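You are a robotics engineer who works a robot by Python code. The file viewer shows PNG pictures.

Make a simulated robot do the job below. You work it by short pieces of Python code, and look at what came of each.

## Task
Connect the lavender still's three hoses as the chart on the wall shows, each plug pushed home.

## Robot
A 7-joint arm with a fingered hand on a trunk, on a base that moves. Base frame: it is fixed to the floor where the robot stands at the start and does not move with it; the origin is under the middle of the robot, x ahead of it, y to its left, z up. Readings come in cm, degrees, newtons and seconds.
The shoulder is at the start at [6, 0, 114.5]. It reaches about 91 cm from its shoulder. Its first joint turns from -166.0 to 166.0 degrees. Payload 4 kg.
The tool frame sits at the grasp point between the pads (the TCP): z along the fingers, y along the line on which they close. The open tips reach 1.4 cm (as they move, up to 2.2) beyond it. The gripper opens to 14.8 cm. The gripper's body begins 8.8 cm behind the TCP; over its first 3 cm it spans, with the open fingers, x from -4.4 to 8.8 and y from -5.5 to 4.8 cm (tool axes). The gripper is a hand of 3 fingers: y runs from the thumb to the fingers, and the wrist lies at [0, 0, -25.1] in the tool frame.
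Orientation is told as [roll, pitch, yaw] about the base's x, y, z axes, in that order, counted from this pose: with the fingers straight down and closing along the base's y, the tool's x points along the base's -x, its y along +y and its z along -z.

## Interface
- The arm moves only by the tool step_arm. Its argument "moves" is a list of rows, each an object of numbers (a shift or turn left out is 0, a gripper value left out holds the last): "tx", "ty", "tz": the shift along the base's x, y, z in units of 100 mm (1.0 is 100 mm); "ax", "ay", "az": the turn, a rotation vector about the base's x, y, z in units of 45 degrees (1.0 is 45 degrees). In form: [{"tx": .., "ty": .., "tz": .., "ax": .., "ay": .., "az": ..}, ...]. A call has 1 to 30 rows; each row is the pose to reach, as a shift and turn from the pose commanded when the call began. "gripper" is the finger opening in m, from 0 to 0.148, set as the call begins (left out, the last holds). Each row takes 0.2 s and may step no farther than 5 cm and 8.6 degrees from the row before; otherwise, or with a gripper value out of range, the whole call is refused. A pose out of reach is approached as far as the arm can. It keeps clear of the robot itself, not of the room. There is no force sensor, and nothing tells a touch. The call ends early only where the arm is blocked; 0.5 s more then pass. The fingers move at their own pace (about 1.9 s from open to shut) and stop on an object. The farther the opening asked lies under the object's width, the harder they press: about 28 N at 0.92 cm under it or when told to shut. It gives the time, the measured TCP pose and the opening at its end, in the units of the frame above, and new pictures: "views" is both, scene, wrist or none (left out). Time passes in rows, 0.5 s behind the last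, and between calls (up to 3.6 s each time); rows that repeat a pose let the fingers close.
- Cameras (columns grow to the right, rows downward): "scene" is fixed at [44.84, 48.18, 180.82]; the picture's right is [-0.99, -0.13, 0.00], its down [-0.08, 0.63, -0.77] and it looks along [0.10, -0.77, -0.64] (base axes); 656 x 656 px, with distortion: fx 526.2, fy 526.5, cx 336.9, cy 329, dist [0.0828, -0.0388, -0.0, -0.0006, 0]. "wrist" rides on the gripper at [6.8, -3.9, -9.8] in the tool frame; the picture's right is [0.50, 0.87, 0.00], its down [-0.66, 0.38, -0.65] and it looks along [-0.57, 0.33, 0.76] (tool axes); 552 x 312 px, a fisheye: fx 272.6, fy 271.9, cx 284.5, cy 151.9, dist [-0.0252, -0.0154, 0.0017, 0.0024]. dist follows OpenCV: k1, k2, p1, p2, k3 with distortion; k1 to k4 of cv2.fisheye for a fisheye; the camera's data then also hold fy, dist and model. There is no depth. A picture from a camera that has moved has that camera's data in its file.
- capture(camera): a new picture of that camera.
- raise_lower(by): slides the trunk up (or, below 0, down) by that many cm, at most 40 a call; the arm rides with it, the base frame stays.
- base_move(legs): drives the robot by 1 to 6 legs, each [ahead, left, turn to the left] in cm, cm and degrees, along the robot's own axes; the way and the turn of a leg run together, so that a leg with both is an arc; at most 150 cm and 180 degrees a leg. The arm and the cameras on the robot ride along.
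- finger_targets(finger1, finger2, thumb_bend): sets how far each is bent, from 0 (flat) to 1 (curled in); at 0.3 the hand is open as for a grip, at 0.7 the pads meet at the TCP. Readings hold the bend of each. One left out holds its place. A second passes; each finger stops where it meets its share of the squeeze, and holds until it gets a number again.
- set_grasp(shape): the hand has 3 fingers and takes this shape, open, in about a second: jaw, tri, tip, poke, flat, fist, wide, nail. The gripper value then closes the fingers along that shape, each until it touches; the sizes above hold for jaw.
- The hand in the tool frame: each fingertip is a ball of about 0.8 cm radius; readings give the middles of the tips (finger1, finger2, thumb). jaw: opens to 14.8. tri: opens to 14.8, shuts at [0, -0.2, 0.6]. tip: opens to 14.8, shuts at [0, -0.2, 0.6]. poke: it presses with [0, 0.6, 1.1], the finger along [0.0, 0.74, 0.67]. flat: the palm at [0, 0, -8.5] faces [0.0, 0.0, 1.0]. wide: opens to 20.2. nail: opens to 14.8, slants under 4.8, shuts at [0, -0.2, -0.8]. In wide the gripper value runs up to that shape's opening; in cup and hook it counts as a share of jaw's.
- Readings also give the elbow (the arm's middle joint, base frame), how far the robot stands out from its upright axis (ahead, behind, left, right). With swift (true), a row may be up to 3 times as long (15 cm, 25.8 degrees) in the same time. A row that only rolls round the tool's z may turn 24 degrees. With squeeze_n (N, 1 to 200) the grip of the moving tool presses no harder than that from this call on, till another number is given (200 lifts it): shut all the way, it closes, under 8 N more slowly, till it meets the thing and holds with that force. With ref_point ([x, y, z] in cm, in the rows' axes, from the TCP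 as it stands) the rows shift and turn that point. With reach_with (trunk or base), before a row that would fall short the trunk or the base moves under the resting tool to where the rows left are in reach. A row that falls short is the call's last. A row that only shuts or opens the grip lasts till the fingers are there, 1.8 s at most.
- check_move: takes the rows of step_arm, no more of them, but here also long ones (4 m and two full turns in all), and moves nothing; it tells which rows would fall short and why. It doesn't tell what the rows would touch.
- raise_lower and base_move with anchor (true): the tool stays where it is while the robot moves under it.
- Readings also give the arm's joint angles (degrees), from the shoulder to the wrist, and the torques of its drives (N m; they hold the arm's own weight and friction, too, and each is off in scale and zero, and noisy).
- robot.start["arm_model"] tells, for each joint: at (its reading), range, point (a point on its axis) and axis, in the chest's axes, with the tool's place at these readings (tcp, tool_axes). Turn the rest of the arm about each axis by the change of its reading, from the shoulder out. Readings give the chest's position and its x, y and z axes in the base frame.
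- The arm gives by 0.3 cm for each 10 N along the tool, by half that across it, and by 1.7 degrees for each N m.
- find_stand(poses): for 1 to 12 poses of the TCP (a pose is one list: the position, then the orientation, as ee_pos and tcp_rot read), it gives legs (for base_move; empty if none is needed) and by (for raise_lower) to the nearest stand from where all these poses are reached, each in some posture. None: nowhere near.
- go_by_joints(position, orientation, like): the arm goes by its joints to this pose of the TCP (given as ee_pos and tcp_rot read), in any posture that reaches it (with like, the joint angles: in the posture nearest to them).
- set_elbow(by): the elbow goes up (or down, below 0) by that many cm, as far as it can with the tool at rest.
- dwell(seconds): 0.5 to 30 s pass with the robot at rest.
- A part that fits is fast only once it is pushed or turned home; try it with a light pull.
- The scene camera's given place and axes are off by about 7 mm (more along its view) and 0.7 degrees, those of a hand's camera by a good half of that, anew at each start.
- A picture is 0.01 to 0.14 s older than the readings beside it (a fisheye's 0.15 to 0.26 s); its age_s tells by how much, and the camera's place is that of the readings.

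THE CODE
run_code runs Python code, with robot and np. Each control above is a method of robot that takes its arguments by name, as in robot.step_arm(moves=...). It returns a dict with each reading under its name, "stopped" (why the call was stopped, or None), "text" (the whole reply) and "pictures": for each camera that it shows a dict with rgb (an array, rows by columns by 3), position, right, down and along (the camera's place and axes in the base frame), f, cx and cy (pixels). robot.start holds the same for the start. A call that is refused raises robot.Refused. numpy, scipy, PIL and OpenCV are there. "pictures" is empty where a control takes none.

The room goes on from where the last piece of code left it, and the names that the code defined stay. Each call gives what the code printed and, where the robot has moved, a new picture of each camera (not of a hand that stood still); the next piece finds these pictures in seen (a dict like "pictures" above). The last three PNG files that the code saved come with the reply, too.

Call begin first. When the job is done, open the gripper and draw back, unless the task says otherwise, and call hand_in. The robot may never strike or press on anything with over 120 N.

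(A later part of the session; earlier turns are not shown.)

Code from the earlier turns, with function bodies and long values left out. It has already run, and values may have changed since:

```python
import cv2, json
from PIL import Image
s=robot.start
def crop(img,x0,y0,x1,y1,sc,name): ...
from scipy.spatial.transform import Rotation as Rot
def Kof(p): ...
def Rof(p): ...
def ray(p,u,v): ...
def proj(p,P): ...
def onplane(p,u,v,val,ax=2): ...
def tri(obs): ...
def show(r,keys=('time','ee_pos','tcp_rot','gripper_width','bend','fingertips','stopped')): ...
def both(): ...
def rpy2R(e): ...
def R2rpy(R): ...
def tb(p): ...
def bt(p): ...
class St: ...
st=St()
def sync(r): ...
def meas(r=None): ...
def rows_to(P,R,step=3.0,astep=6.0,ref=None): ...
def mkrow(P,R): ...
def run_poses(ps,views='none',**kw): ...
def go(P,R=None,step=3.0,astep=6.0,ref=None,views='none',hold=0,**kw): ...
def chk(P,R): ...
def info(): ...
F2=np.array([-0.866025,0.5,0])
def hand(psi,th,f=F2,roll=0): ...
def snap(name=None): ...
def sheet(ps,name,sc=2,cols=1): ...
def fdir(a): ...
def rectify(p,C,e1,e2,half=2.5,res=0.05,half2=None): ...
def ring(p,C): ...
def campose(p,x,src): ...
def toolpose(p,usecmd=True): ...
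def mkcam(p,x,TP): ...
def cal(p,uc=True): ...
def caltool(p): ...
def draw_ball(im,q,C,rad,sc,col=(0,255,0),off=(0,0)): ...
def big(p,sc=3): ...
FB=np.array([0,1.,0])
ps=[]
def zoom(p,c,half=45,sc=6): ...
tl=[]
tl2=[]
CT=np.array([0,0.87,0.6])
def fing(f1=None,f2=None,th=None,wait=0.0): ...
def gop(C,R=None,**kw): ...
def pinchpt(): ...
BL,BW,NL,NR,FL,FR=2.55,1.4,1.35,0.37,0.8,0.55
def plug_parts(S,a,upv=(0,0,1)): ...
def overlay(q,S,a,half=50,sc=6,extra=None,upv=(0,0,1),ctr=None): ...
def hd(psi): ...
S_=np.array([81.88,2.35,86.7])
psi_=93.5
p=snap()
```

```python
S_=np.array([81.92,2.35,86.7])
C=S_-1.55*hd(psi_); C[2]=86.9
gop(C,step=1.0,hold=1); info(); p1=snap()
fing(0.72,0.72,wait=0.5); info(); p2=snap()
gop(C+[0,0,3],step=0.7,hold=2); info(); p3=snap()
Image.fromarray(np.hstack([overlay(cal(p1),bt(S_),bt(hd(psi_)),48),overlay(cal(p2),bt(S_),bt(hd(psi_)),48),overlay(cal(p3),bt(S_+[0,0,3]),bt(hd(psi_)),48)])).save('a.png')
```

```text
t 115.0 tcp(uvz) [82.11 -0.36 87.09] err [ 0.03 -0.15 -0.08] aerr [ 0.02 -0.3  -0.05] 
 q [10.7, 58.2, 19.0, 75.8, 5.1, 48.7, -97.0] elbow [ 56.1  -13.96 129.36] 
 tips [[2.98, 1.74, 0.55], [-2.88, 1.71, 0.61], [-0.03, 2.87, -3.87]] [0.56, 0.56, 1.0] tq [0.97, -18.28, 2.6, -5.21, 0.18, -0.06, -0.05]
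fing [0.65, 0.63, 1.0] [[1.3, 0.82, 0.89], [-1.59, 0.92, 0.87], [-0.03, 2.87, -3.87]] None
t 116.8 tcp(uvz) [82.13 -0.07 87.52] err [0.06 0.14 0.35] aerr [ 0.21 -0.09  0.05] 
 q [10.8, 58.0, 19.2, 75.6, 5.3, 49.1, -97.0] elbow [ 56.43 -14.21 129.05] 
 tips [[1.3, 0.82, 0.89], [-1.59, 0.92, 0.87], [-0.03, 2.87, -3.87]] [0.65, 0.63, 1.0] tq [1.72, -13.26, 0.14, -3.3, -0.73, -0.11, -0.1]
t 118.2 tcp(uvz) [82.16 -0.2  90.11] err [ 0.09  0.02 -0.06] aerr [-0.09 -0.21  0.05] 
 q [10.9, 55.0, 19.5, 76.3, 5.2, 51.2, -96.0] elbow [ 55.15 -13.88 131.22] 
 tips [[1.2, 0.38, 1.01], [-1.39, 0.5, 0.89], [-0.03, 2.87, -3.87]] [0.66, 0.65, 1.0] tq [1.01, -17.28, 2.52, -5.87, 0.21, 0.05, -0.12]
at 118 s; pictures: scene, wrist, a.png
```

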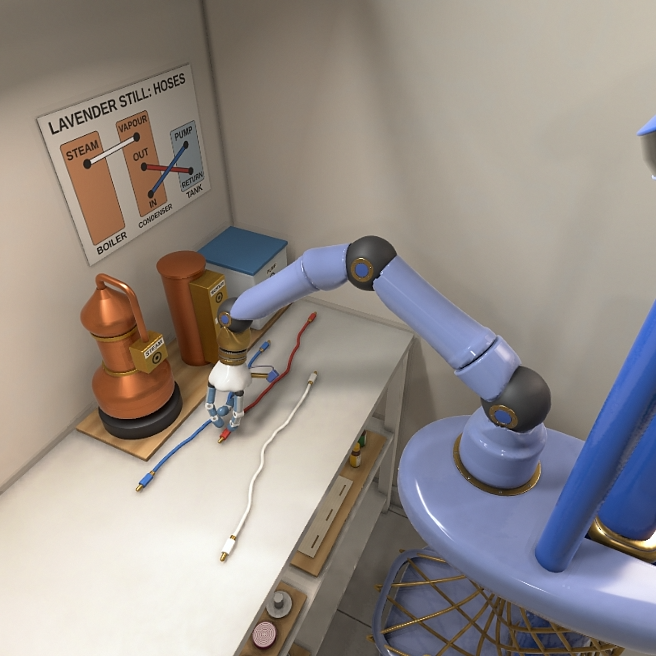

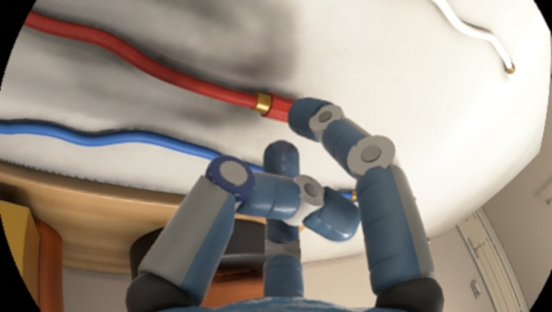

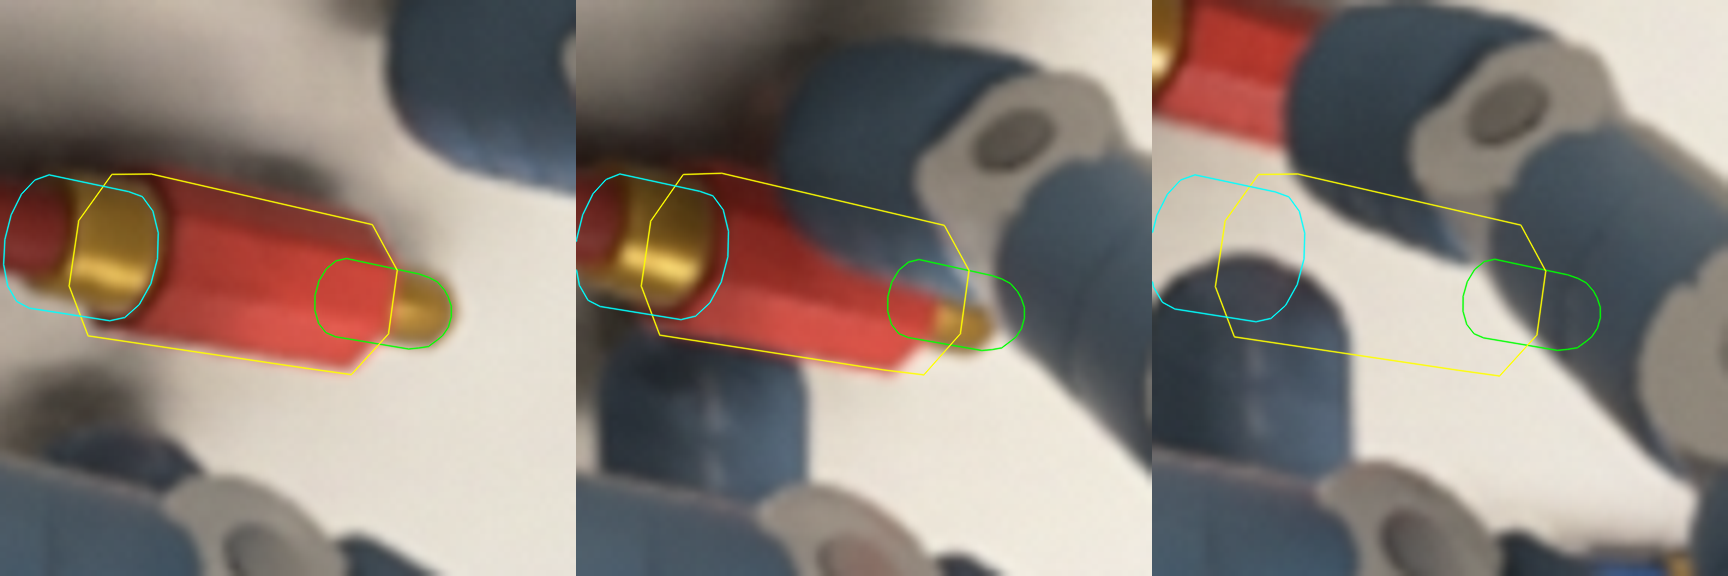

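```python
st.r=robot.dwell(seconds=1); print(st.r['fingertips'],st.r['bend'])
gop(C+[0,0,6])
ims=[]
for b in [0.6,0.66,0.69,0.72,0.8]:
    fing(b,b,wait=0.5); ims.append(snap())
fing(0.57,0.57)
print(st.r['text'])
sheet(ims,'a.png',sc=1,cols=2)
```

```text
[[1.2, 0.38, 1.01], [-1.39, 0.5, 0.89], [-0.03, 2.87, -3.87]] [0.66, 0.65, 1.0]
fing [0.6, 0.6, 1.0] [[2.33, 1.39, 0.56], [-2.31, 1.29, 0.61], [-0.03, 2.87, -3.87]] None
fing [0.66, 0.66, 1.0] [[1.33, 0.87, 0.54], [-1.3, 0.75, 0.67], [-0.03, 2.87, -3.87]] None
fing [0.69, 0.69, 1.0] [[0.82, 0.48, 0.58], [-0.76, 0.5, 0.58], [0.02, 2.86, -3.81]] None
fing [0.71, 0.71, 1.0] [[0.71, 0.32, 0.52], [-0.6, 0.28, 0.44], [0.02, 2.84, -3.99]] None
fing [0.74, 0.74, 1.0] [[0.51, -0.33, -0.1], [-0.6, -0.32, -0.14], [-0.04, 2.82, -3.97]] None
fing [0.56, 0.56, 1.0] [[2.92, 1.69, 0.67], [-2.88, 1.51, 0.65], [-0.04, 2.82, -3.97]] None
time: 129.3
ee_pos: [78.17, -25.36, 93.03]
tcp_rot: [19.8, -0.1, -14.2]
gripper_width: 4.09
shape: fingers
bend: [0.56, 0.56, 1.0]
fingertips: [[2.92, 1.69, 0.67], [-2.88, 1.51, 0.65], [-0.04, 2.82, -3.97]]
joint angles: [11.1, 52.1, 19.9, 76.1, 5.4, 54.2, -95.1]
joint torques: [1.11, -17.39, 2.38, -5.77, 0.21, -0.01, -0.08]
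elbow: [47.65, -29.99, 132.31]
trunk travel left (down, up): [-58.0, 1.0]
robot x, y, heading: [15.89, -15.74, -17.8]
stands out: [68.5, 32.6, 30.9, 31.7]
chest position: [16.35, -15.48, 114.31]
chest axes: [[0.9534, -0.3019, -0.0001], [0.3019, 0.9534, -0.0001], [0.0001, 0.0, 1.0]]
at 129 s; pictures: scene, wrist, a.png
```

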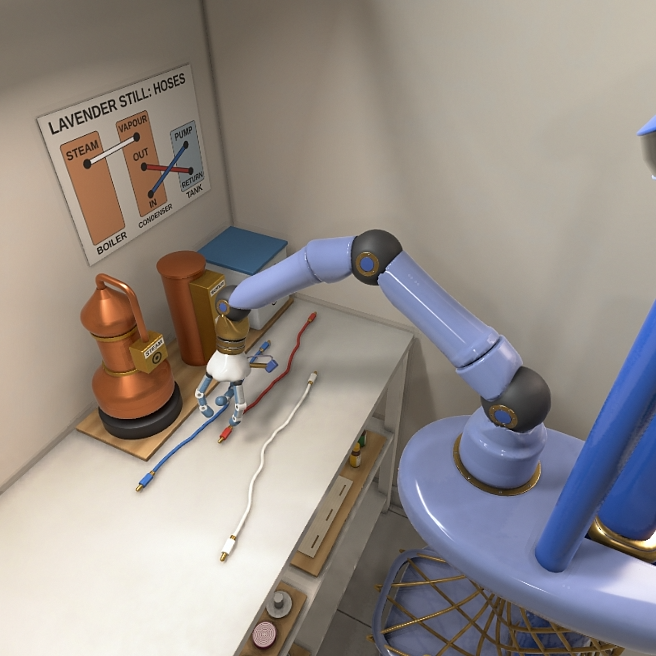

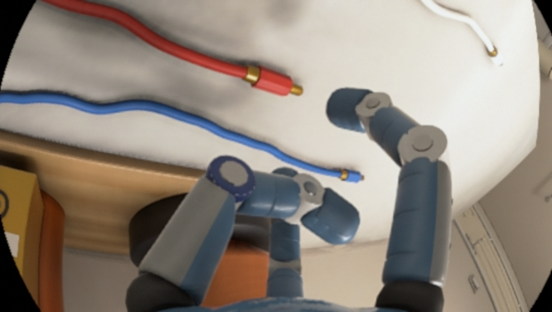

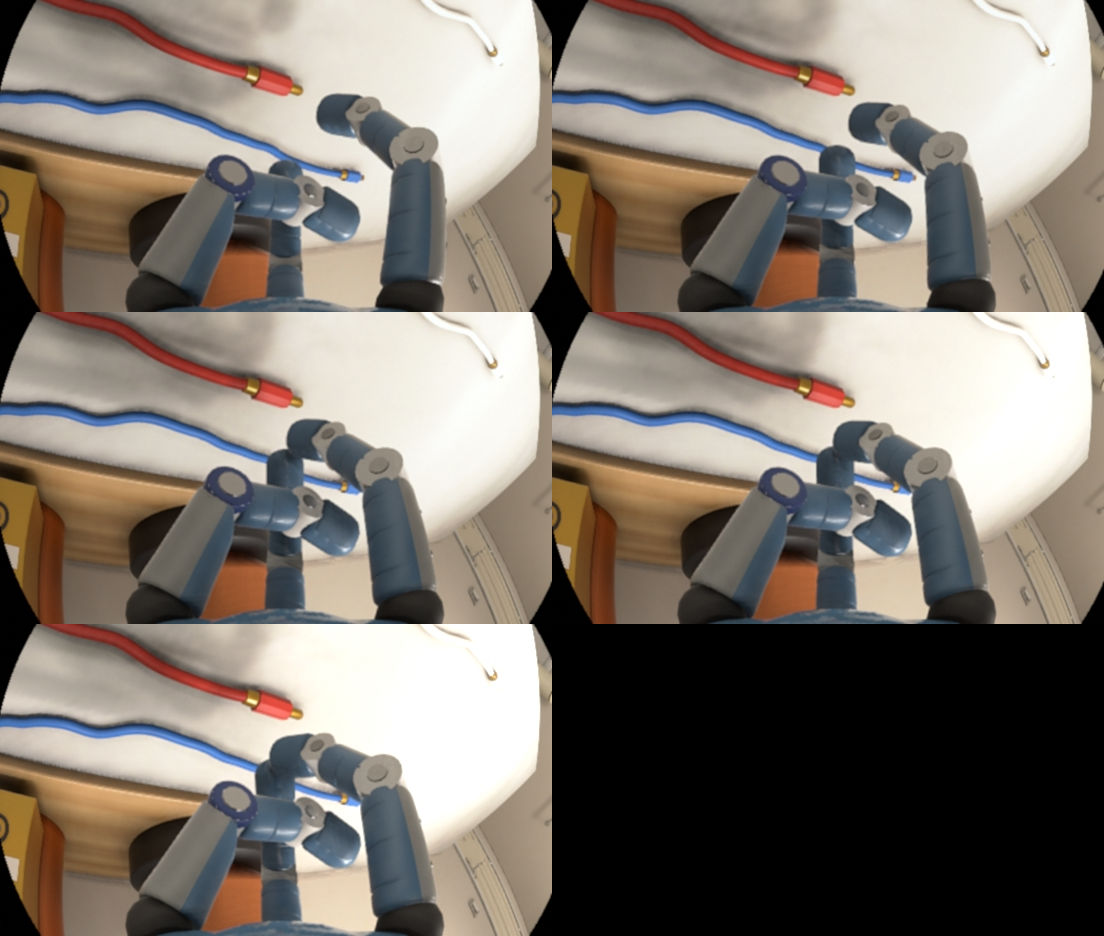

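```python
from scipy.optimize import minimize
def feats(rgb):
    f=rgb.astype(np.float32)+8; s=f.sum(2,keepdims=True); c=f/s
    return np.dstack([(c[...,0]-c[...,1])*4,(c[...,1]-c[...,2])*4,np.log(s[...,0])*0.25])
def masks(q,S,a,o,shape,sc=3,upv=(0,0,1)):
    parts=plug_parts(np.array(S,float),a,upv)
    d=[np.linalg.norm(pt.mean(0)-q['position']) for pt in parts]; lab=np.zeros((shape[0]*sc,shape[1]*sc),np.uint8)
    a=np.array(a)/np.linalg.norm(a)
    s=np.dot(q['position']-S,a)
    order=[0,1,2] if s<-BL else ([2,1,0] if s>0 else [0,2,1])
    for i in order:
        uv=((proj(q,parts[i])-o+0.5)*sc-0.5); h=cv2.convexHull(np.round(uv*16).astype(np.int32)); cv2.fillConvexPoly(lab,h,[1,2,1][i],cv2.LINE_8,4)
    return [cv2.GaussianBlur(cv2.resize((lab==k).astype(np.float32),(shape[1],shape[0]),interpolation=cv2.INTER_AREA),(0,0),0.8) for k in (1,2)]
def colmaps(rgb,col):
    f=rgb.astype(np.float32)+5; R_,G_,B_=f[...,0],f[...,1],f[...,2]; s=R_+G_+B_
    rg=(R_-G_)/s; gb=(G_-B_)/s
    sg=lambda x:1/(1+np.exp(-np.clip(x,-30,30)))
    brass=sg((gb-0.095)/0.02)*sg((0.22-rg)/0.02)
    if col=='red': body=sg((rg-0.17)/0.03)*sg((0.12-gb)/0.02)
    elif col=='blue': body=sg((-gb-0.115)/0.02)
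    else: body=None
    return brass,body
def fitplug(qs,S0,psi0,col,z=86.7,freez=False,half=45):
    dat=[]
    for q in qs:
        c=np.round(proj(q,bt(np.array(S0)-1.0*hd(psi0)))).astype(int); o=c-half
        im=cv2.copyMakeBorder(q['rgb'],200,200,200,200,cv2.BORDER_REPLICATE)[o[1]+200:o[1]+200+2*half,o[0]+200:o[0]+200+2*half]
        dat.append((q,o,colmaps(im,col)))
    def cost(x):
        S=bt([x[0],x[1],x[3] if freez else z]); a=bt(hd(x[2]*10)); e=0
        for q,o,(br,bo) in dat:
            m1,m2=masks(q,S,a,o,br.shape); e+=((m1-br)**2).sum()
            if bo is not None: e+=((m2-bo)**2).sum()
        return e
    best=None
    for du,dv in [(0,0),(.4,0),(-.4,0),(0,.4),(0,-.4)]:
        x=np.array([S0[0]+du,S0[1]+dv,psi0/10]+([z] if freez else []))
        so=minimize(cost,x,method='Nelder-Mead',options=dict(initial_simplex=np.vstack([x,x+0.3*np.eye(len(x))]),xatol=0.005,fatol=0.05))
        if best is None or so.fun<best.fun: best=so
    x=best.x; return np.array([x[0],x[1],x[3] if freez else z]),x[2]*10
print(fitplug([cal(p) for p in ps[1:]],[81.9,2.35,86.7],93.5,'red',freez=True))
fing(0.62,0.62)
gop(C+[0,0,3],hold=2); p=snap()
S_,psi_=fitplug([cal(p)],[81.9,2.1,86.7],93.5,'red'); print(S_,psi_)
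Image.fromarray(overlay(cal(p),bt(S_),bt(hd(psi_)),48)).save('a.png')
C=S_-1.55*hd(psi_)
gop([C[0],C[1],88],hand(psi_,20,FB),step=1)
for z in [87.5,87.3,87.2,87.1,87.0,86.9,86.8,86.7,86.6]:
    gop([C[0],C[1],z],hold=1); P,R=meas(); tp=np.array(st.r['fingertips'])
    print(z,'err',tb(P-st.P),'tipz',(P+tp[:2]@R.T)[:,2],tp[:2].ravel(),st.r['joint torques'][:5])
gop([C[0],C[1],87.5])
```

```text
(array([81.98,  2.39, 86.53]), np.float64(92.46390977266807))
fing [0.62, 0.62, 1.0] [[1.95, 1.09, 0.53], [-1.97, 1.21, 0.62], [0.01, 2.94, -3.83]] None
[82.11  2.19 86.7 ] 90.30821046808434
87.5 err [-0.06 -0.01  0.1 ] tipz [87.74 87.7 ] [ 1.95  1.09  0.53 -1.97  1.21  0.62] [1.13, -18.27, 2.46, -5.17, 0.2]
87.3 err [ 0.11 -0.01 -0.14] tipz [87.3  87.26] [ 1.95  1.09  0.53 -1.97  1.21  0.62] [0.97, -17.78, 2.51, -5.55, 0.2]
87.2 err [ 0.12 -0.01 -0.05] tipz [87.29 87.25] [ 1.95  1.09  0.53 -1.97  1.21  0.62] [0.96, -17.66, 2.55, -5.48, 0.21]
87.1 err [-0.03 -0.05 -0.16] tipz [87.08 87.04] [ 1.95  1.09  0.53 -1.97  1.21  0.62] [1.11, -18.21, 2.54, -5.37, 0.19]
87.0 err [ 0.21 -0.05  0.12] tipz [87.26 87.22] [ 1.95  1.09  0.53 -1.97  1.21  0.62] [1.01, -17.7, 2.43, -5.45, 0.23]
86.9 err [ 0.06 -0.08  0.07] tipz [87.23 87.07] [ 2.05  1.1   0.41 -1.97  1.21  0.62] [1.13, -17.88, 2.48, -5.03, 0.2]
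86.8 err [ 0.05 -0.1   0.17] tipz [87.08 87.07] [ 1.97  1.13  0.58 -1.97  1.21  0.62] [1.14, -16.0, 2.4, -4.73, 0.09]
86.7 err [ 0.03 -0.08  0.23] tipz [87.12 87.1 ] [ 1.81  1.28  0.55 -2.03  1.09  0.51] [0.75, -15.44, 1.66, -4.94, -0.12]
86.6 err [0.1  0.05 0.28] tipz [86.87 86.96] [ 1.97  1.06  0.68 -1.89  1.2   0.64] [0.62, -13.26, 1.57, -3.35, -0.27]
at 139 s; pictures: scene, wrist, a.png
```

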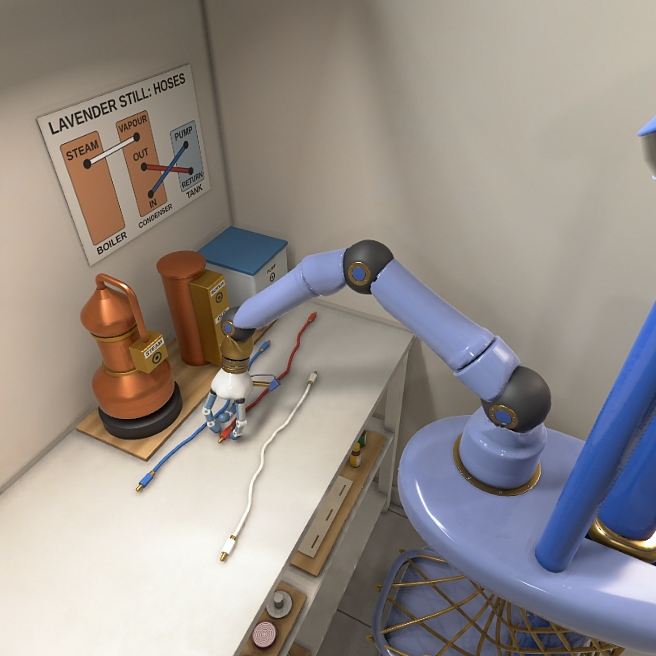

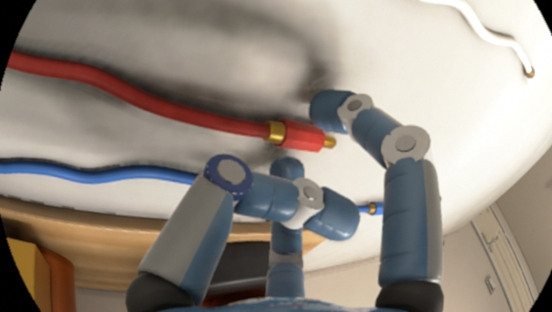

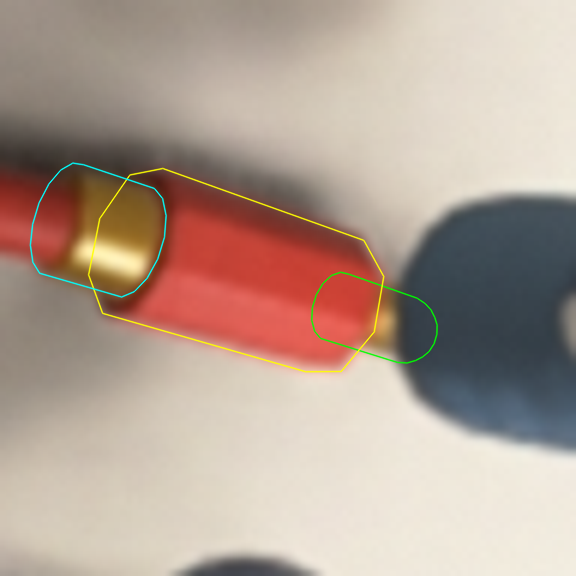

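```python
gop([C[0]-0.05,C[1],87.13],hold=1); ims=[snap()]
for b in [0.64,0.655,0.67,0.685]:
    fing(b,b); print('   ',tb(meas()[0]-st.P),st.r['joint torques'][:5]); ims.append(snap())
gop([C[0]-0.05,C[1],89],step=0.5,hold=2); info(); ims.append(snap())
tl=[zoom(p,np.array([310,135]),60,4)[0] for p in ims]
Image.fromarray(np.vstack([np.hstack(tl[:3]),np.hstack(tl[3:])])).save('a.png')
```

```text
fing [0.64, 0.64, 1.0] [[1.75, 0.97, 0.63], [-1.76, 1.01, 0.59], [0.01, 2.94, -3.83]] None
    [ 0.02 -0.15  0.06] [0.99, -17.63, 2.55, -5.42, 0.19]
fing [0.65, 0.65, 1.0] [[1.44, 0.83, 0.63], [-1.46, 0.87, 0.63], [0.01, 2.94, -3.83]] None
    [ 0.01 -0.15  0.06] [1.1, -17.66, 2.41, -5.51, 0.17]
fing [0.68, 0.66, 1.0] [[1.19, 0.58, 0.46], [-1.47, 0.65, 0.65], [0.01, 2.94, -3.83]] None
    [ 0.01 -0.16  0.04] [1.02, -17.39, 2.32, -5.66, 0.15]
fing [0.66, 0.66, 1.0] [[1.32, 0.57, 0.8], [-1.25, 0.67, 0.78], [-0.01, 2.83, -4.0]] None
    [ 0.05 -0.02  0.15] [0.32, -15.69, 2.63, -4.52, 0.17]
t 144.7 tcp(uvz) [82.1  -0.35 89.2 ] err [ 0.03  0.03 -0.07] aerr [ 0.   -0.    0.14] 
 q [11.1, 55.3, 19.4, 77.5, 5.5, 48.8, -93.7] elbow [ 55.44 -14.06 130.69] 
 tips [[1.32, 0.57, 0.8], [-1.25, 0.67, 0.78], [-0.01, 2.83, -4.0]] [0.65, 0.66, 1.0] tq [1.02, -17.33, 2.56, -5.71, 0.23, -0.02, -0.11]
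at 145 s; pictures: scene, wrist, a.png
```

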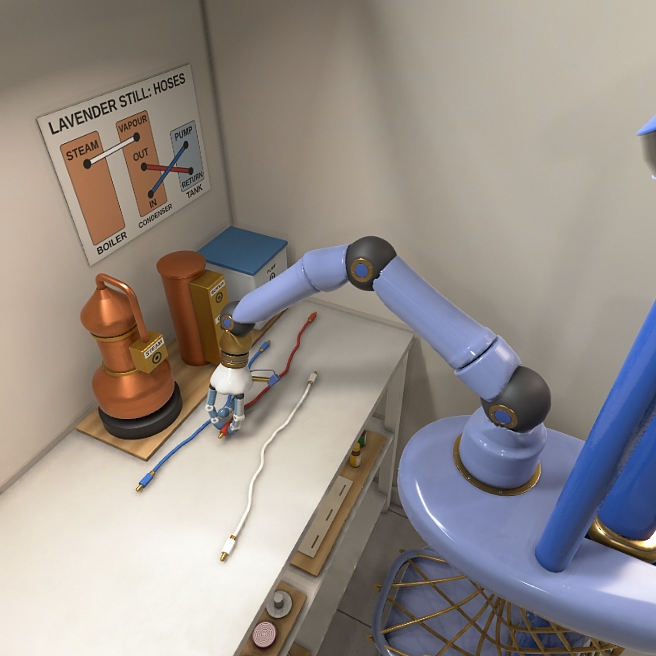

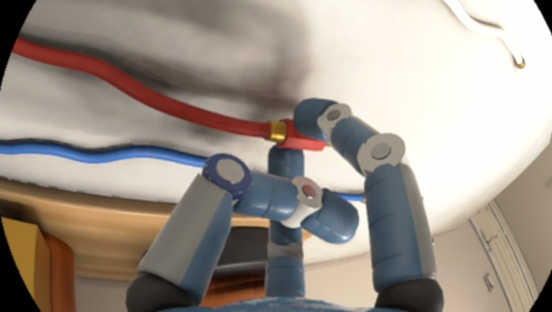

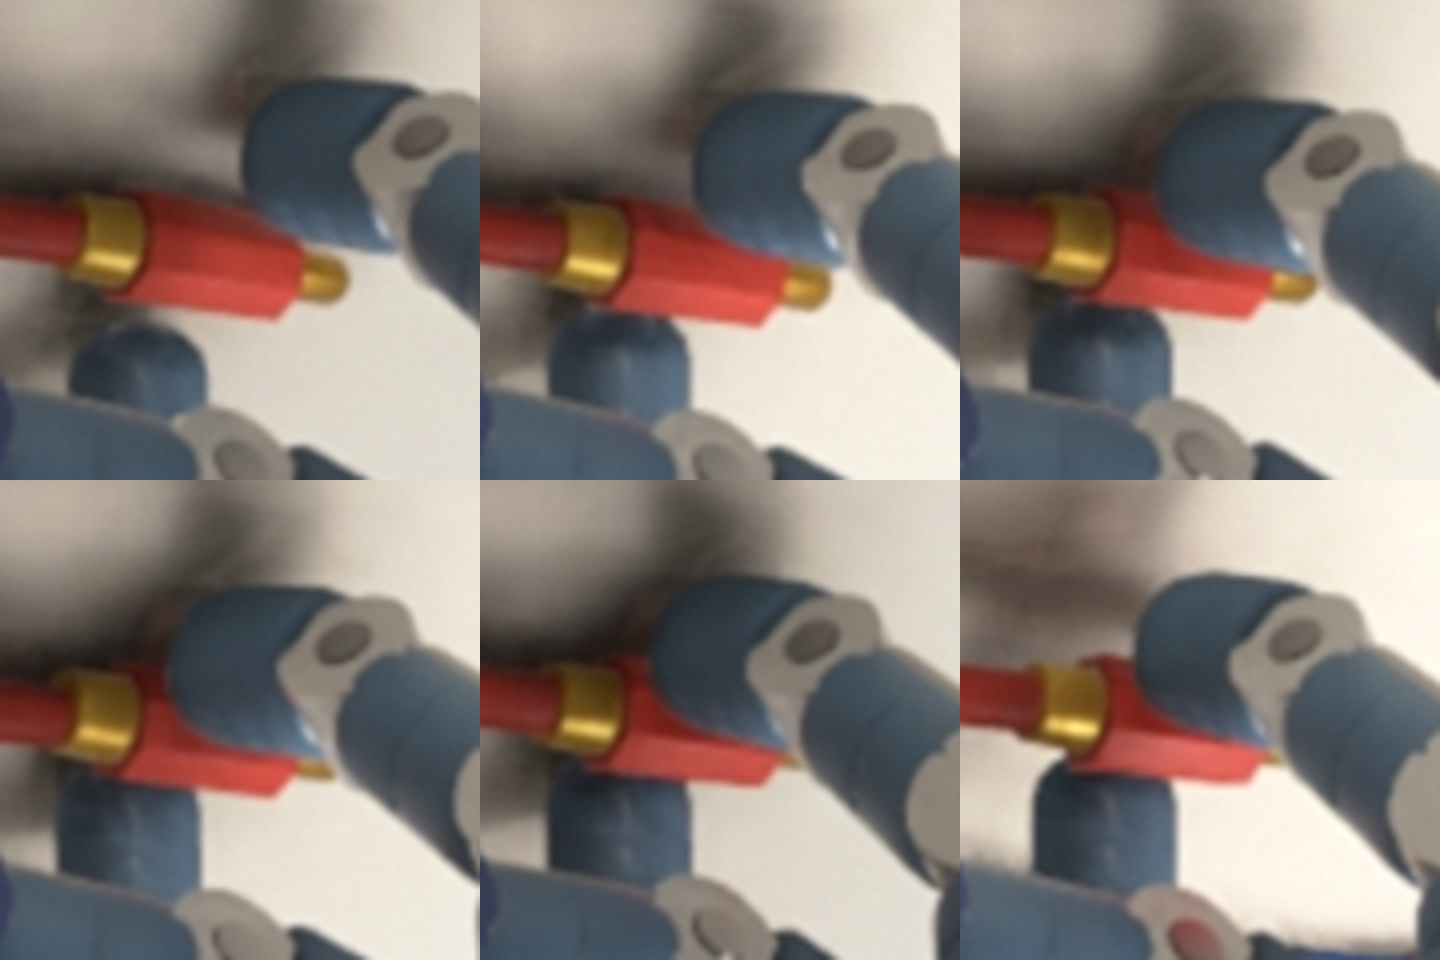

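```python
def fingmask(rgb,col):
    f=rgb.astype(np.float32)+5; s=f.sum(2); gb=(f[...,1]-f[...,2])/s; rg=(f[...,0]-f[...,1])/s
    m=(gb<0.0)&(rg<0.0)
    if col=='blue': m&=(gb>-0.10)
    return m
def inhand_pose(x):
    # x: lateral, along, vertical offsets of the shoulder, yaw, pitch (deg, tool frame; pitch = hand tilt)
    t=np.radians(x[4]*10); y=np.radians(x[3]*10)
    a=np.array([np.sin(y),np.cos(y)*np.cos(t),np.cos(y)*np.sin(t)]); upv=np.array([0,np.sin(t),-np.cos(t)])
    return CT+np.array([x[0],0,0])+a*x[1]+upv*x[2],a,upv
def fit_inhand(p,col,x0=None,wl=300,wy=30):
    q=caltool(p); o=np.array([245,85]); im=p['rgb'][85:185,245:365]; br,bo=colmaps(im,col)
    w=1-cv2.dilate(fingmask(im,col).astype(np.uint8),np.ones((3,3),np.uint8)).astype(np.float32)
    tp=p['tips']; xl=(tp[0,0]+tp[1,0])/2
    def cost(x):
        S,a,upv=inhand_pose(x); m1,m2=masks(q,S,a,o,br.shape,upv=upv)
        e=(w*(m1-br)**2).sum()+((w*(m2-bo)**2).sum() if bo is not None else 0)
        return e+wl*(x[0]-xl)**2+wy*x[3]**2
    best=None
    for x in ([x0] if x0 is not None else [])+[[0,1.4,-0.4,0,2.0],[0,1.2,-0.5,0,1.2],[0,1.6,-0.3,0,2.8]]:
        x=np.array(x,float)
        so=minimize(cost,x,method='Nelder-Mead',options=dict(initial_simplex=np.vstack([x,x+0.2*np.eye(5)]),xatol=0.004,fatol=0.03,maxfev=800))
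        if best is None or so.fun<best.fun: best=so
    S,a,upv=inhand_pose(best.x); print('inhand',best.x*[1,1,1,10,10],'tip',S+NL*a,'cost',round(best.fun,1))
    return best.x,overlay(q,S,a,45,6,upv=upv,ctr=np.array([303,135]))
x1,o1=fit_inhand(ims[-1],'red')
fing(0.70,0.70,wait=0.5); p=snap(); x2,o2=fit_inhand(p,'red')
x3,o3=fit_inhand(ims[3],'red')
Image.fromarray(np.hstack([o3,o1,o2])).save('a.png')
```

```text
inhand [-0.07  1.72 -0.87  2.   20.22] tip [0.04 3.45 2.48] cost 547.6
fing [0.65, 0.67, 1.0] [[1.43, 0.41, 0.89], [-1.08, 0.22, 0.82], [-0.05, 2.9, -3.71]] None
inhand [ 0.06  1.37 -1.03 -5.5  18.86] tip [-0.2   3.1   2.45] cost 543.1
inhand [-0.16  1.57 -0.75  0.07 20.81] tip [-0.16  3.34  2.34] cost 499.0
at 146 s; pictures: scene, wrist, a.png
```

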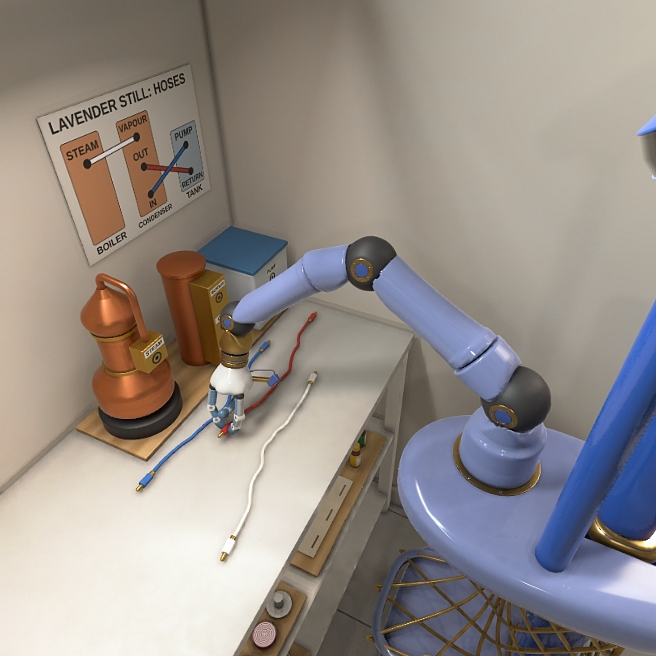

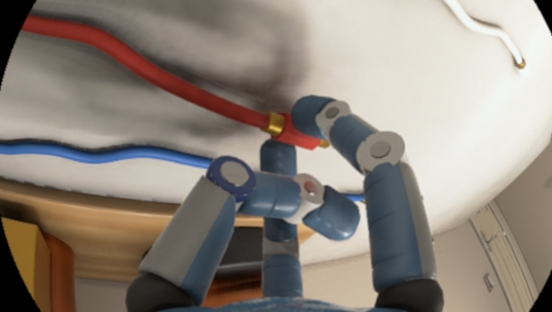

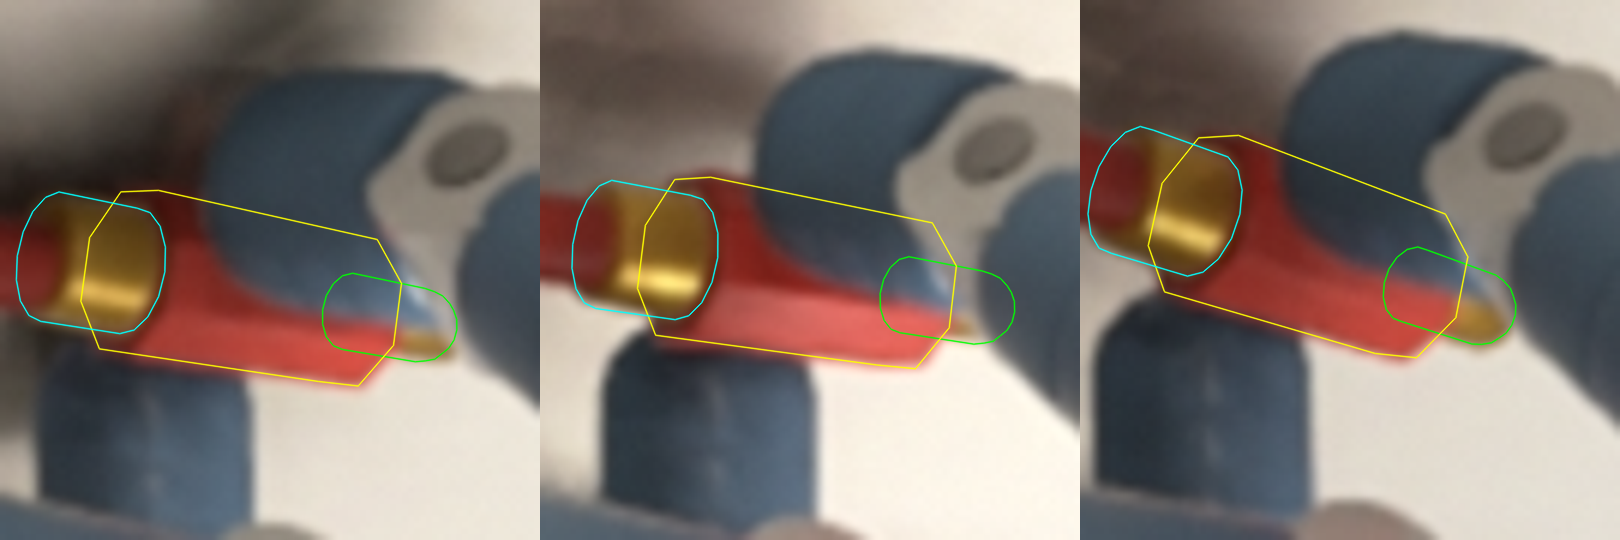

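```python
gop([79.5,13,88.6],hand(97,20,FB),step=0.7,hold=2); info(); p=snap(); x1,o1=fit_inhand(p,'red')
gop([79.5,13,87.45],step=0.4,hold=1); p2=snap()
fing(0.6,0.6); gop([79.5,13,92],step=1.5,hold=2); p3=snap()
Image.fromarray(o1).save('a.png'); sheet([p,p2,p3],'b.png',sc=1,cols=3)
```

```text
t 150.3 tcp(uvz) [79.7  11.96 88.87] err [ 0.07 -0.03  0.  ] aerr [ 0.02 -0.2  -0.05] 
 q [-0.8, 56.1, 20.8, 77.3, 3.7, 46.3, -86.9] elbow [ 55.93  -7.98 130.35] 
 tips [[1.43, 0.41, 0.89], [-1.08, 0.22, 0.82], [-0.05, 2.9, -3.71]] [0.65, 0.67, 1.0] tq [1.35, -17.63, 2.82, -5.39, 0.27, -0.11, -0.14]
inhand [ 0.04  1.41 -1.08 -5.35 19.49] tip [-0.21  3.1   2.54] cost 491.7
fing [0.6, 0.6, 0.99] [[2.31, 1.31, 0.61], [-2.3, 1.3, 0.63], [-0.04, 2.77, -3.81]] None
at 154 s; pictures: scene, wrist, a.png, b.png
```

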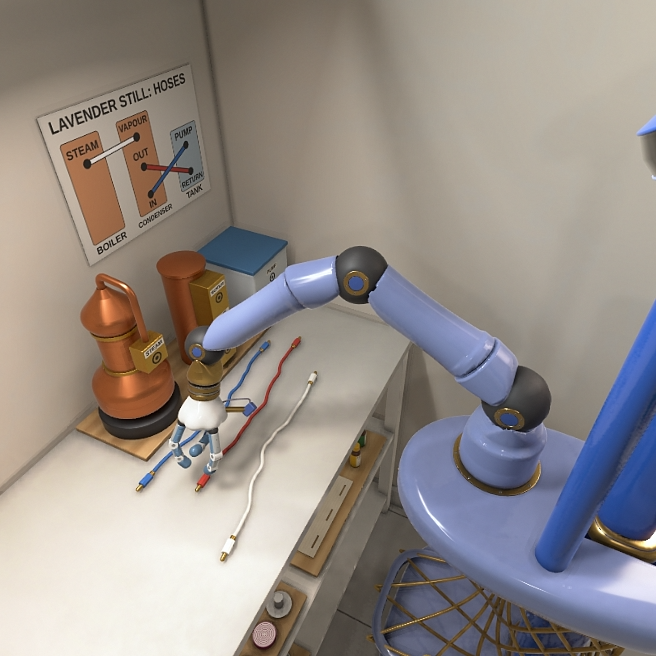

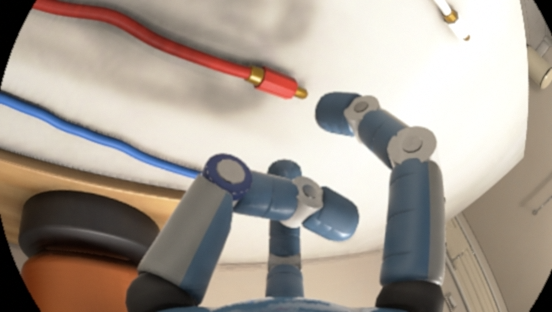

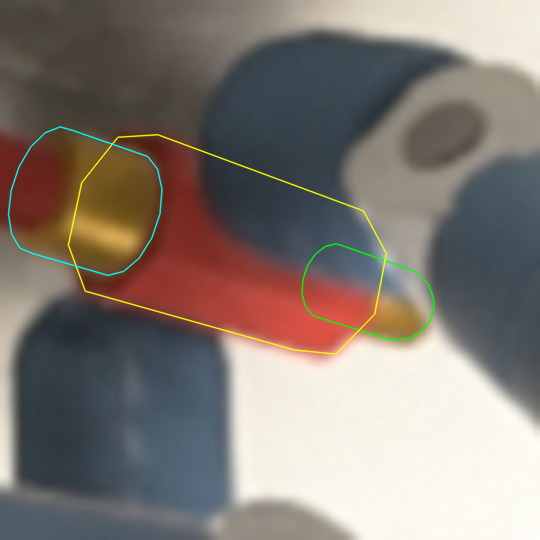

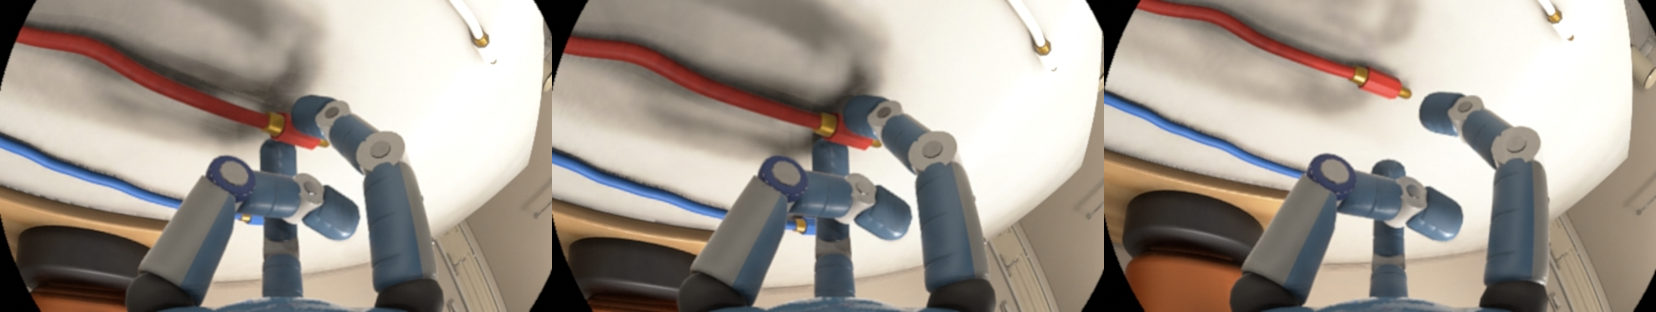

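```python
gop([74,5,100]); go(bt([66,-36,96]),hand(0,0,FB))
def touch(z0,z1,uv=(66,-36),dz=0.1):
    go(bt([*uv,z0+0.3]),step=1.5,hold=1); base=None; out=[]
    for z in np.arange(z0,z1-1e-6,-dz):
        go(bt([*uv,z]),hold=0); tq=np.array(st.r['joint torques']); P,R=meas()
        if base is None: base=tq
        d=tq[1]-base[1]; out.append((round(z,2),round(float(P[2]),2),round(float(d),1)))
        if d>3.5: break
    print([(float(a),b,c) for a,b,c in out]); print('  tips',st.r['fingertips'])
    go(bt([*uv,z0+2]))
fing(0.5,0.5); fing(th=0.5)
st.r=robot.set_grasp(shape='jaw'); touch(87.9,86.8)
go(st.P+[0,0,1],gripper=0.06,hold=6); touch(88.2,86.8)
go(st.P,gripper=0.02,hold=6); touch(88.2,86.8)
go(st.P+[0,0,2]); st.r=robot.set_grasp(shape='nail'); go(st.P,gripper=0.025,hold=10); touch(86.9,85.5)
```

```text
fing [0.5, 0.5, 0.99] [[3.82, 2.23, 0.61], [-3.83, 2.21, 0.57], [-0.04, 2.77, -3.81]] None
fing [0.5, 0.5, 0.61] [[3.82, 2.23, 0.61], [-3.83, 2.21, 0.57], [0.05, -1.31, -0.17]] None
[(87.9, 87.9, 0.0), (87.8, 87.74, -0.1), (87.7, 87.73, 0.1), (87.6, 87.61, 0.1), (87.5, 87.49, -0.2), (87.4, 87.39, -0.5), (87.3, 87.35, 0.8), (87.2, 87.26, 1.8), (87.1, 87.21, 1.7), (87.0, 87.18, 2.8), (86.9, 87.19, 4.5)]
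  tips [[7.18, 4.07, 0.58], [-7.13, 4.04, 0.67], [0.03, -8.26, 0.61]]
[(88.2, 88.04, 0.0), (88.1, 88.04, 0.5), (88.0, 87.72, 0.1), (87.9, 87.75, 0.2), (87.8, 87.71, -0.5), (87.7, 87.73, 0.4), (87.6, 87.47, 1.0), (87.5, 87.46, 1.9), (87.4, 87.45, 2.3), (87.3, 87.48, 4.2)]
  tips [[3.3, 1.91, 0.6], [-3.24, 1.94, 0.68], [0.03, -3.72, 0.61]]
[(88.2, 87.95, 0.0), (88.1, 87.81, -0.8), (88.0, 87.83, 0.1), (87.9, 87.73, -0.2), (87.8, 87.62, -0.2), (87.7, 87.55, -0.2), (87.6, 87.54, 0.2), (87.5, 87.53, 1.6), (87.4, 87.52, 2.6), (87.3, 87.55, 3.8)]
  tips [[1.51, 0.78, 0.49], [-1.51, 0.84, 0.57], [-0.02, -1.69, 0.54]]
[(86.9, 86.7, 0.0), (86.8, 86.67, 0.5), (86.7, 86.48, 0.2), (86.6, 86.45, 0.1), (86.5, 86.44, 0.3), (86.4, 86.21, 0.0), (86.3, 86.22, 0.1), (86.2, 86.15, 0.1), (86.1, 85.95, 0.1), (86.0, 85.94, 1.7), (85.9, 85.91, 2.2), (85.8, 85.88, 2.1), (85.7, 85.9, 3.4), (85.6, 85.9, 5.8)]
  tips [[1.8, 0.97, -0.77], [-1.82, 1.0, -0.81], [0.03, -1.99, -0.8]]
at 204 s; pictures: scene, wrist
```

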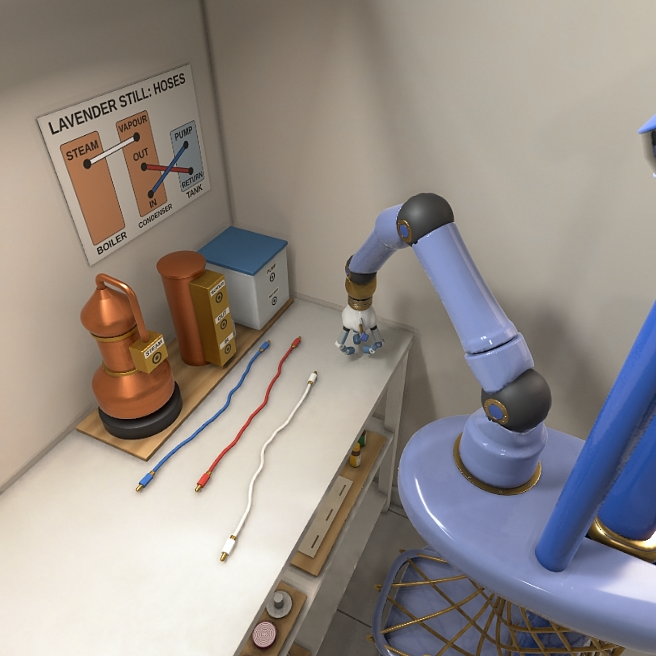

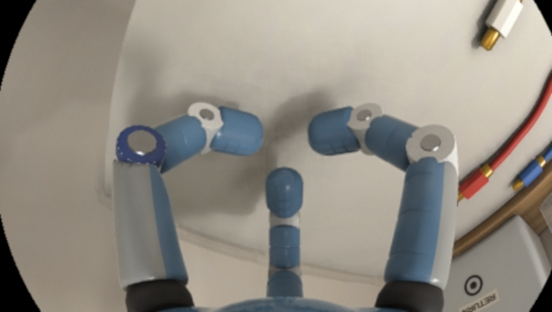

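```python
AM=s['arm_model']; ZP=86.6
def fk(r):
    q=np.radians(np.array(r['joint angles'])-AM['at']); Rc=np.eye(3); tc=np.zeros(3); pts=[];axs=[]
    for i in range(7):
        p=Rc@np.array(AM['point'][i])+tc; a=Rc@np.array(AM['axis'][i]); a/=np.linalg.norm(a); pts.append(p); axs.append(a)
        Ri=Rot.from_rotvec(a*q[i]).as_matrix(); Rc=Ri@Rc; tc=Ri@(tc-p)+p
    tcp=Rc@np.array(AM['tcp'])+tc; Cx=np.array(r['chest axes']).T; c0=np.array(r['chest position'])
    return np.array(pts)@Cx.T+c0,np.array(axs)@Cx.T,Cx@tcp+c0
print(fk(st.r)[2],st.r['ee_pos'])
def force(r,tq0):
    pts,axs,tcp=fk(r); J=np.cross(axs,(tcp-pts)/100); d=np.array(r['joint torques'])-tq0
    w=1/np.array([0.25,0.45,0.2,0.25,0.06,0.06,0.06])
    return tb(np.linalg.lstsq(J*w[:,None],-d*w,rcond=None)[0])   # force on the hand, table frame
go(bt([68,-33,96])); st.r=robot.set_grasp(shape='jaw'); fing(0.5,0.5,1.0,1.0); fing(0.6,0.6)
gop([80,-31,94],hand(-85,20,FB),hold=2); info(); p=snap(); q=cal(p)
Image.fromarray(big(p,2)).save('a.png')
```

```text
[ 51.85 -54.42  88.91] [51.82, -54.43, 88.84]
fing [0.5, 0.5, 1.0] [[3.94, 2.32, 0.59], [-3.94, 2.35, 0.64], [0.03, 2.8, -4.18]] None
fing [0.6, 0.6, 0.99] [[2.41, 1.28, 0.56], [-2.3, 1.46, 0.62], [0.05, 2.73, -3.82]] None
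t 212.6 tcp(uvz) [ 79.91 -29.96  94.21] err [-0.    0.03 -0.06] aerr [0.2  0.02 0.05] 
 q [-13.8, 54.5, -43.4, 82.5, 21.0, 47.1, 58.3] elbow [ 54.97  -5.18 131.91] 
 tips [[2.41, 1.28, 0.56], [-2.3, 1.46, 0.62], [0.05, 2.73, -3.82]] [0.6, 0.6, 1.0] tq [0.83, -16.72, -4.38, -4.8, -0.29, -0.31, -0.12]
at 213 s; pictures: scene, wrist, a.png
```

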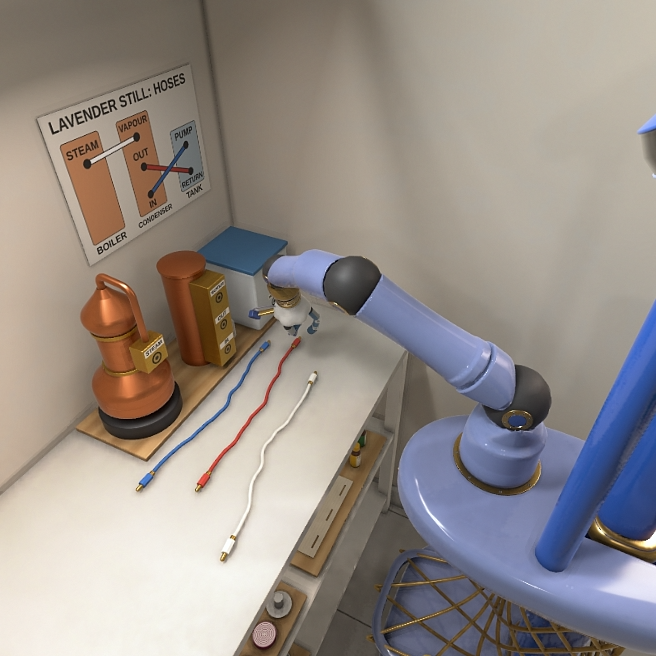

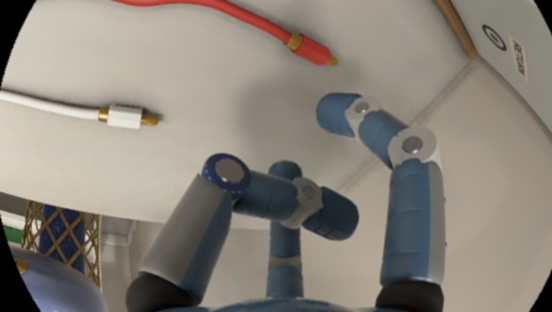

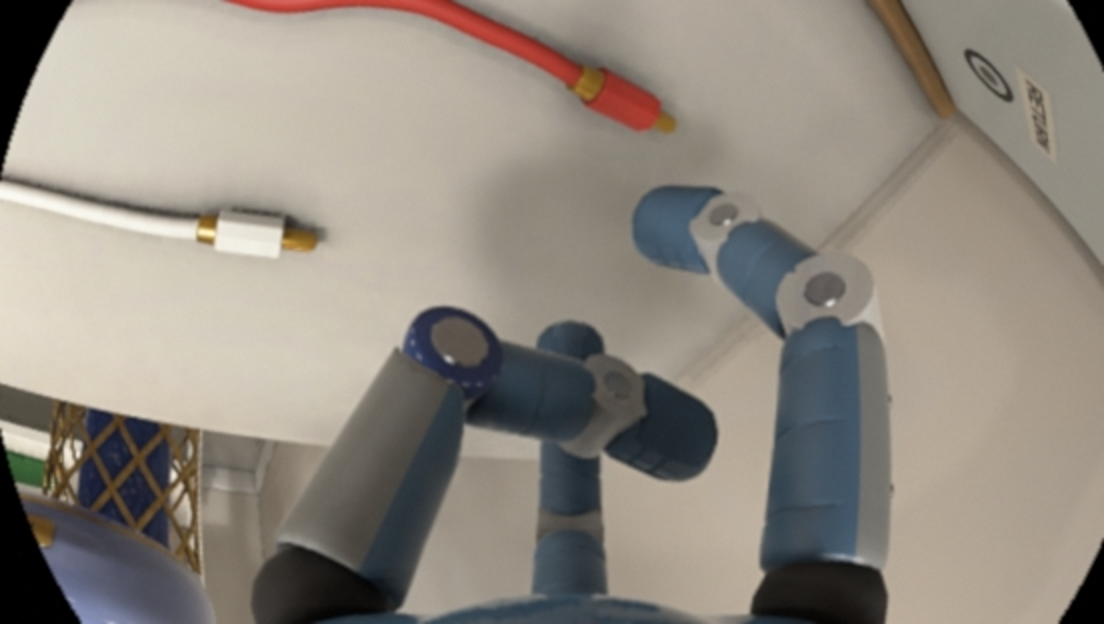

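```python
def guess(q,tip,rear,z=None):
    z=z or ZP
    a=tb(onplane(q,*tip,z)); b=tb(onplane(q,*rear,z)); d=(a-b)/np.linalg.norm(a-b)
    return (a+b)/2+d*(BL+FL/2-NL*0.8)/2, np.degrees(np.arctan2(d[1],d[0]))
S_,psi_=guess(q,(334,62),(294,42)); print(S_,psi_)
S_,psi_=fitplug([q],S_,psi_,'red',ZP); print(S_,psi_)
DG=1.65
def hover(col,h=4.0,th=20,back=0.5):
    global S_,psi_
    C=S_-(DG+back)*hd(psi_); gop([C[0],C[1],ZP+h],hand(psi_,th,FB),hold=2); p=snap(); q=cal(p)
    S_,psi_=fitplug([q],S_,psi_,col,ZP); print('plug',S_,psi_); info()
    return overlay(q,bt(S_),bt(hd(psi_)),45)
o1=hover('red'); o2=hover('red',2.2,back=0)
Image.fromarray(np.hstack([o1,o2])).save('a.png')
```

```text
[ 82.98 -34.5   86.6 ] -87.22828562821421
[ 82.98 -34.37  86.6 ] -88.02008584758323
plug [ 83.04 -34.23  86.6 ] -88.4402355732982
t 213.9 tcp(uvz) [ 82.9  -31.23  90.61] err [ 0.03 -0.04 -0.26] aerr [-0.1  -0.    0.17] 
 q [-9.6, 62.8, -42.2, 71.6, 22.7, 50.0, 62.5] elbow [ 57.23  -6.77 127.63] 
 tips [[2.41, 1.28, 0.56], [-2.3, 1.46, 0.62], [0.05, 2.73, -3.82]] [0.6, 0.6, 0.99] tq [0.84, -18.24, -4.37, -4.78, -0.28, -0.3, -0.13]
plug [ 83.08 -34.16  86.6 ] -89.05739985935301
t 214.6 tcp(uvz) [ 82.95 -31.63  88.75] err [-0.02 -0.07 -0.32] aerr [-0.2  -0.01  0.29] 
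 q [-8.8, 65.0, -41.6, 70.6, 23.2, 49.0, 63.2] elbow [ 57.86  -7.09 126.33] 
 tips [[2.41, 1.28, 0.56], [-2.3, 1.46, 0.62], [0.05, 2.73, -3.82]] [0.6, 0.6, 0.99] tq [0.67, -18.53, -4.3, -4.65, -0.26, -0.29, -0.14]
at 215 s; pictures: scene, wrist, a.png
```

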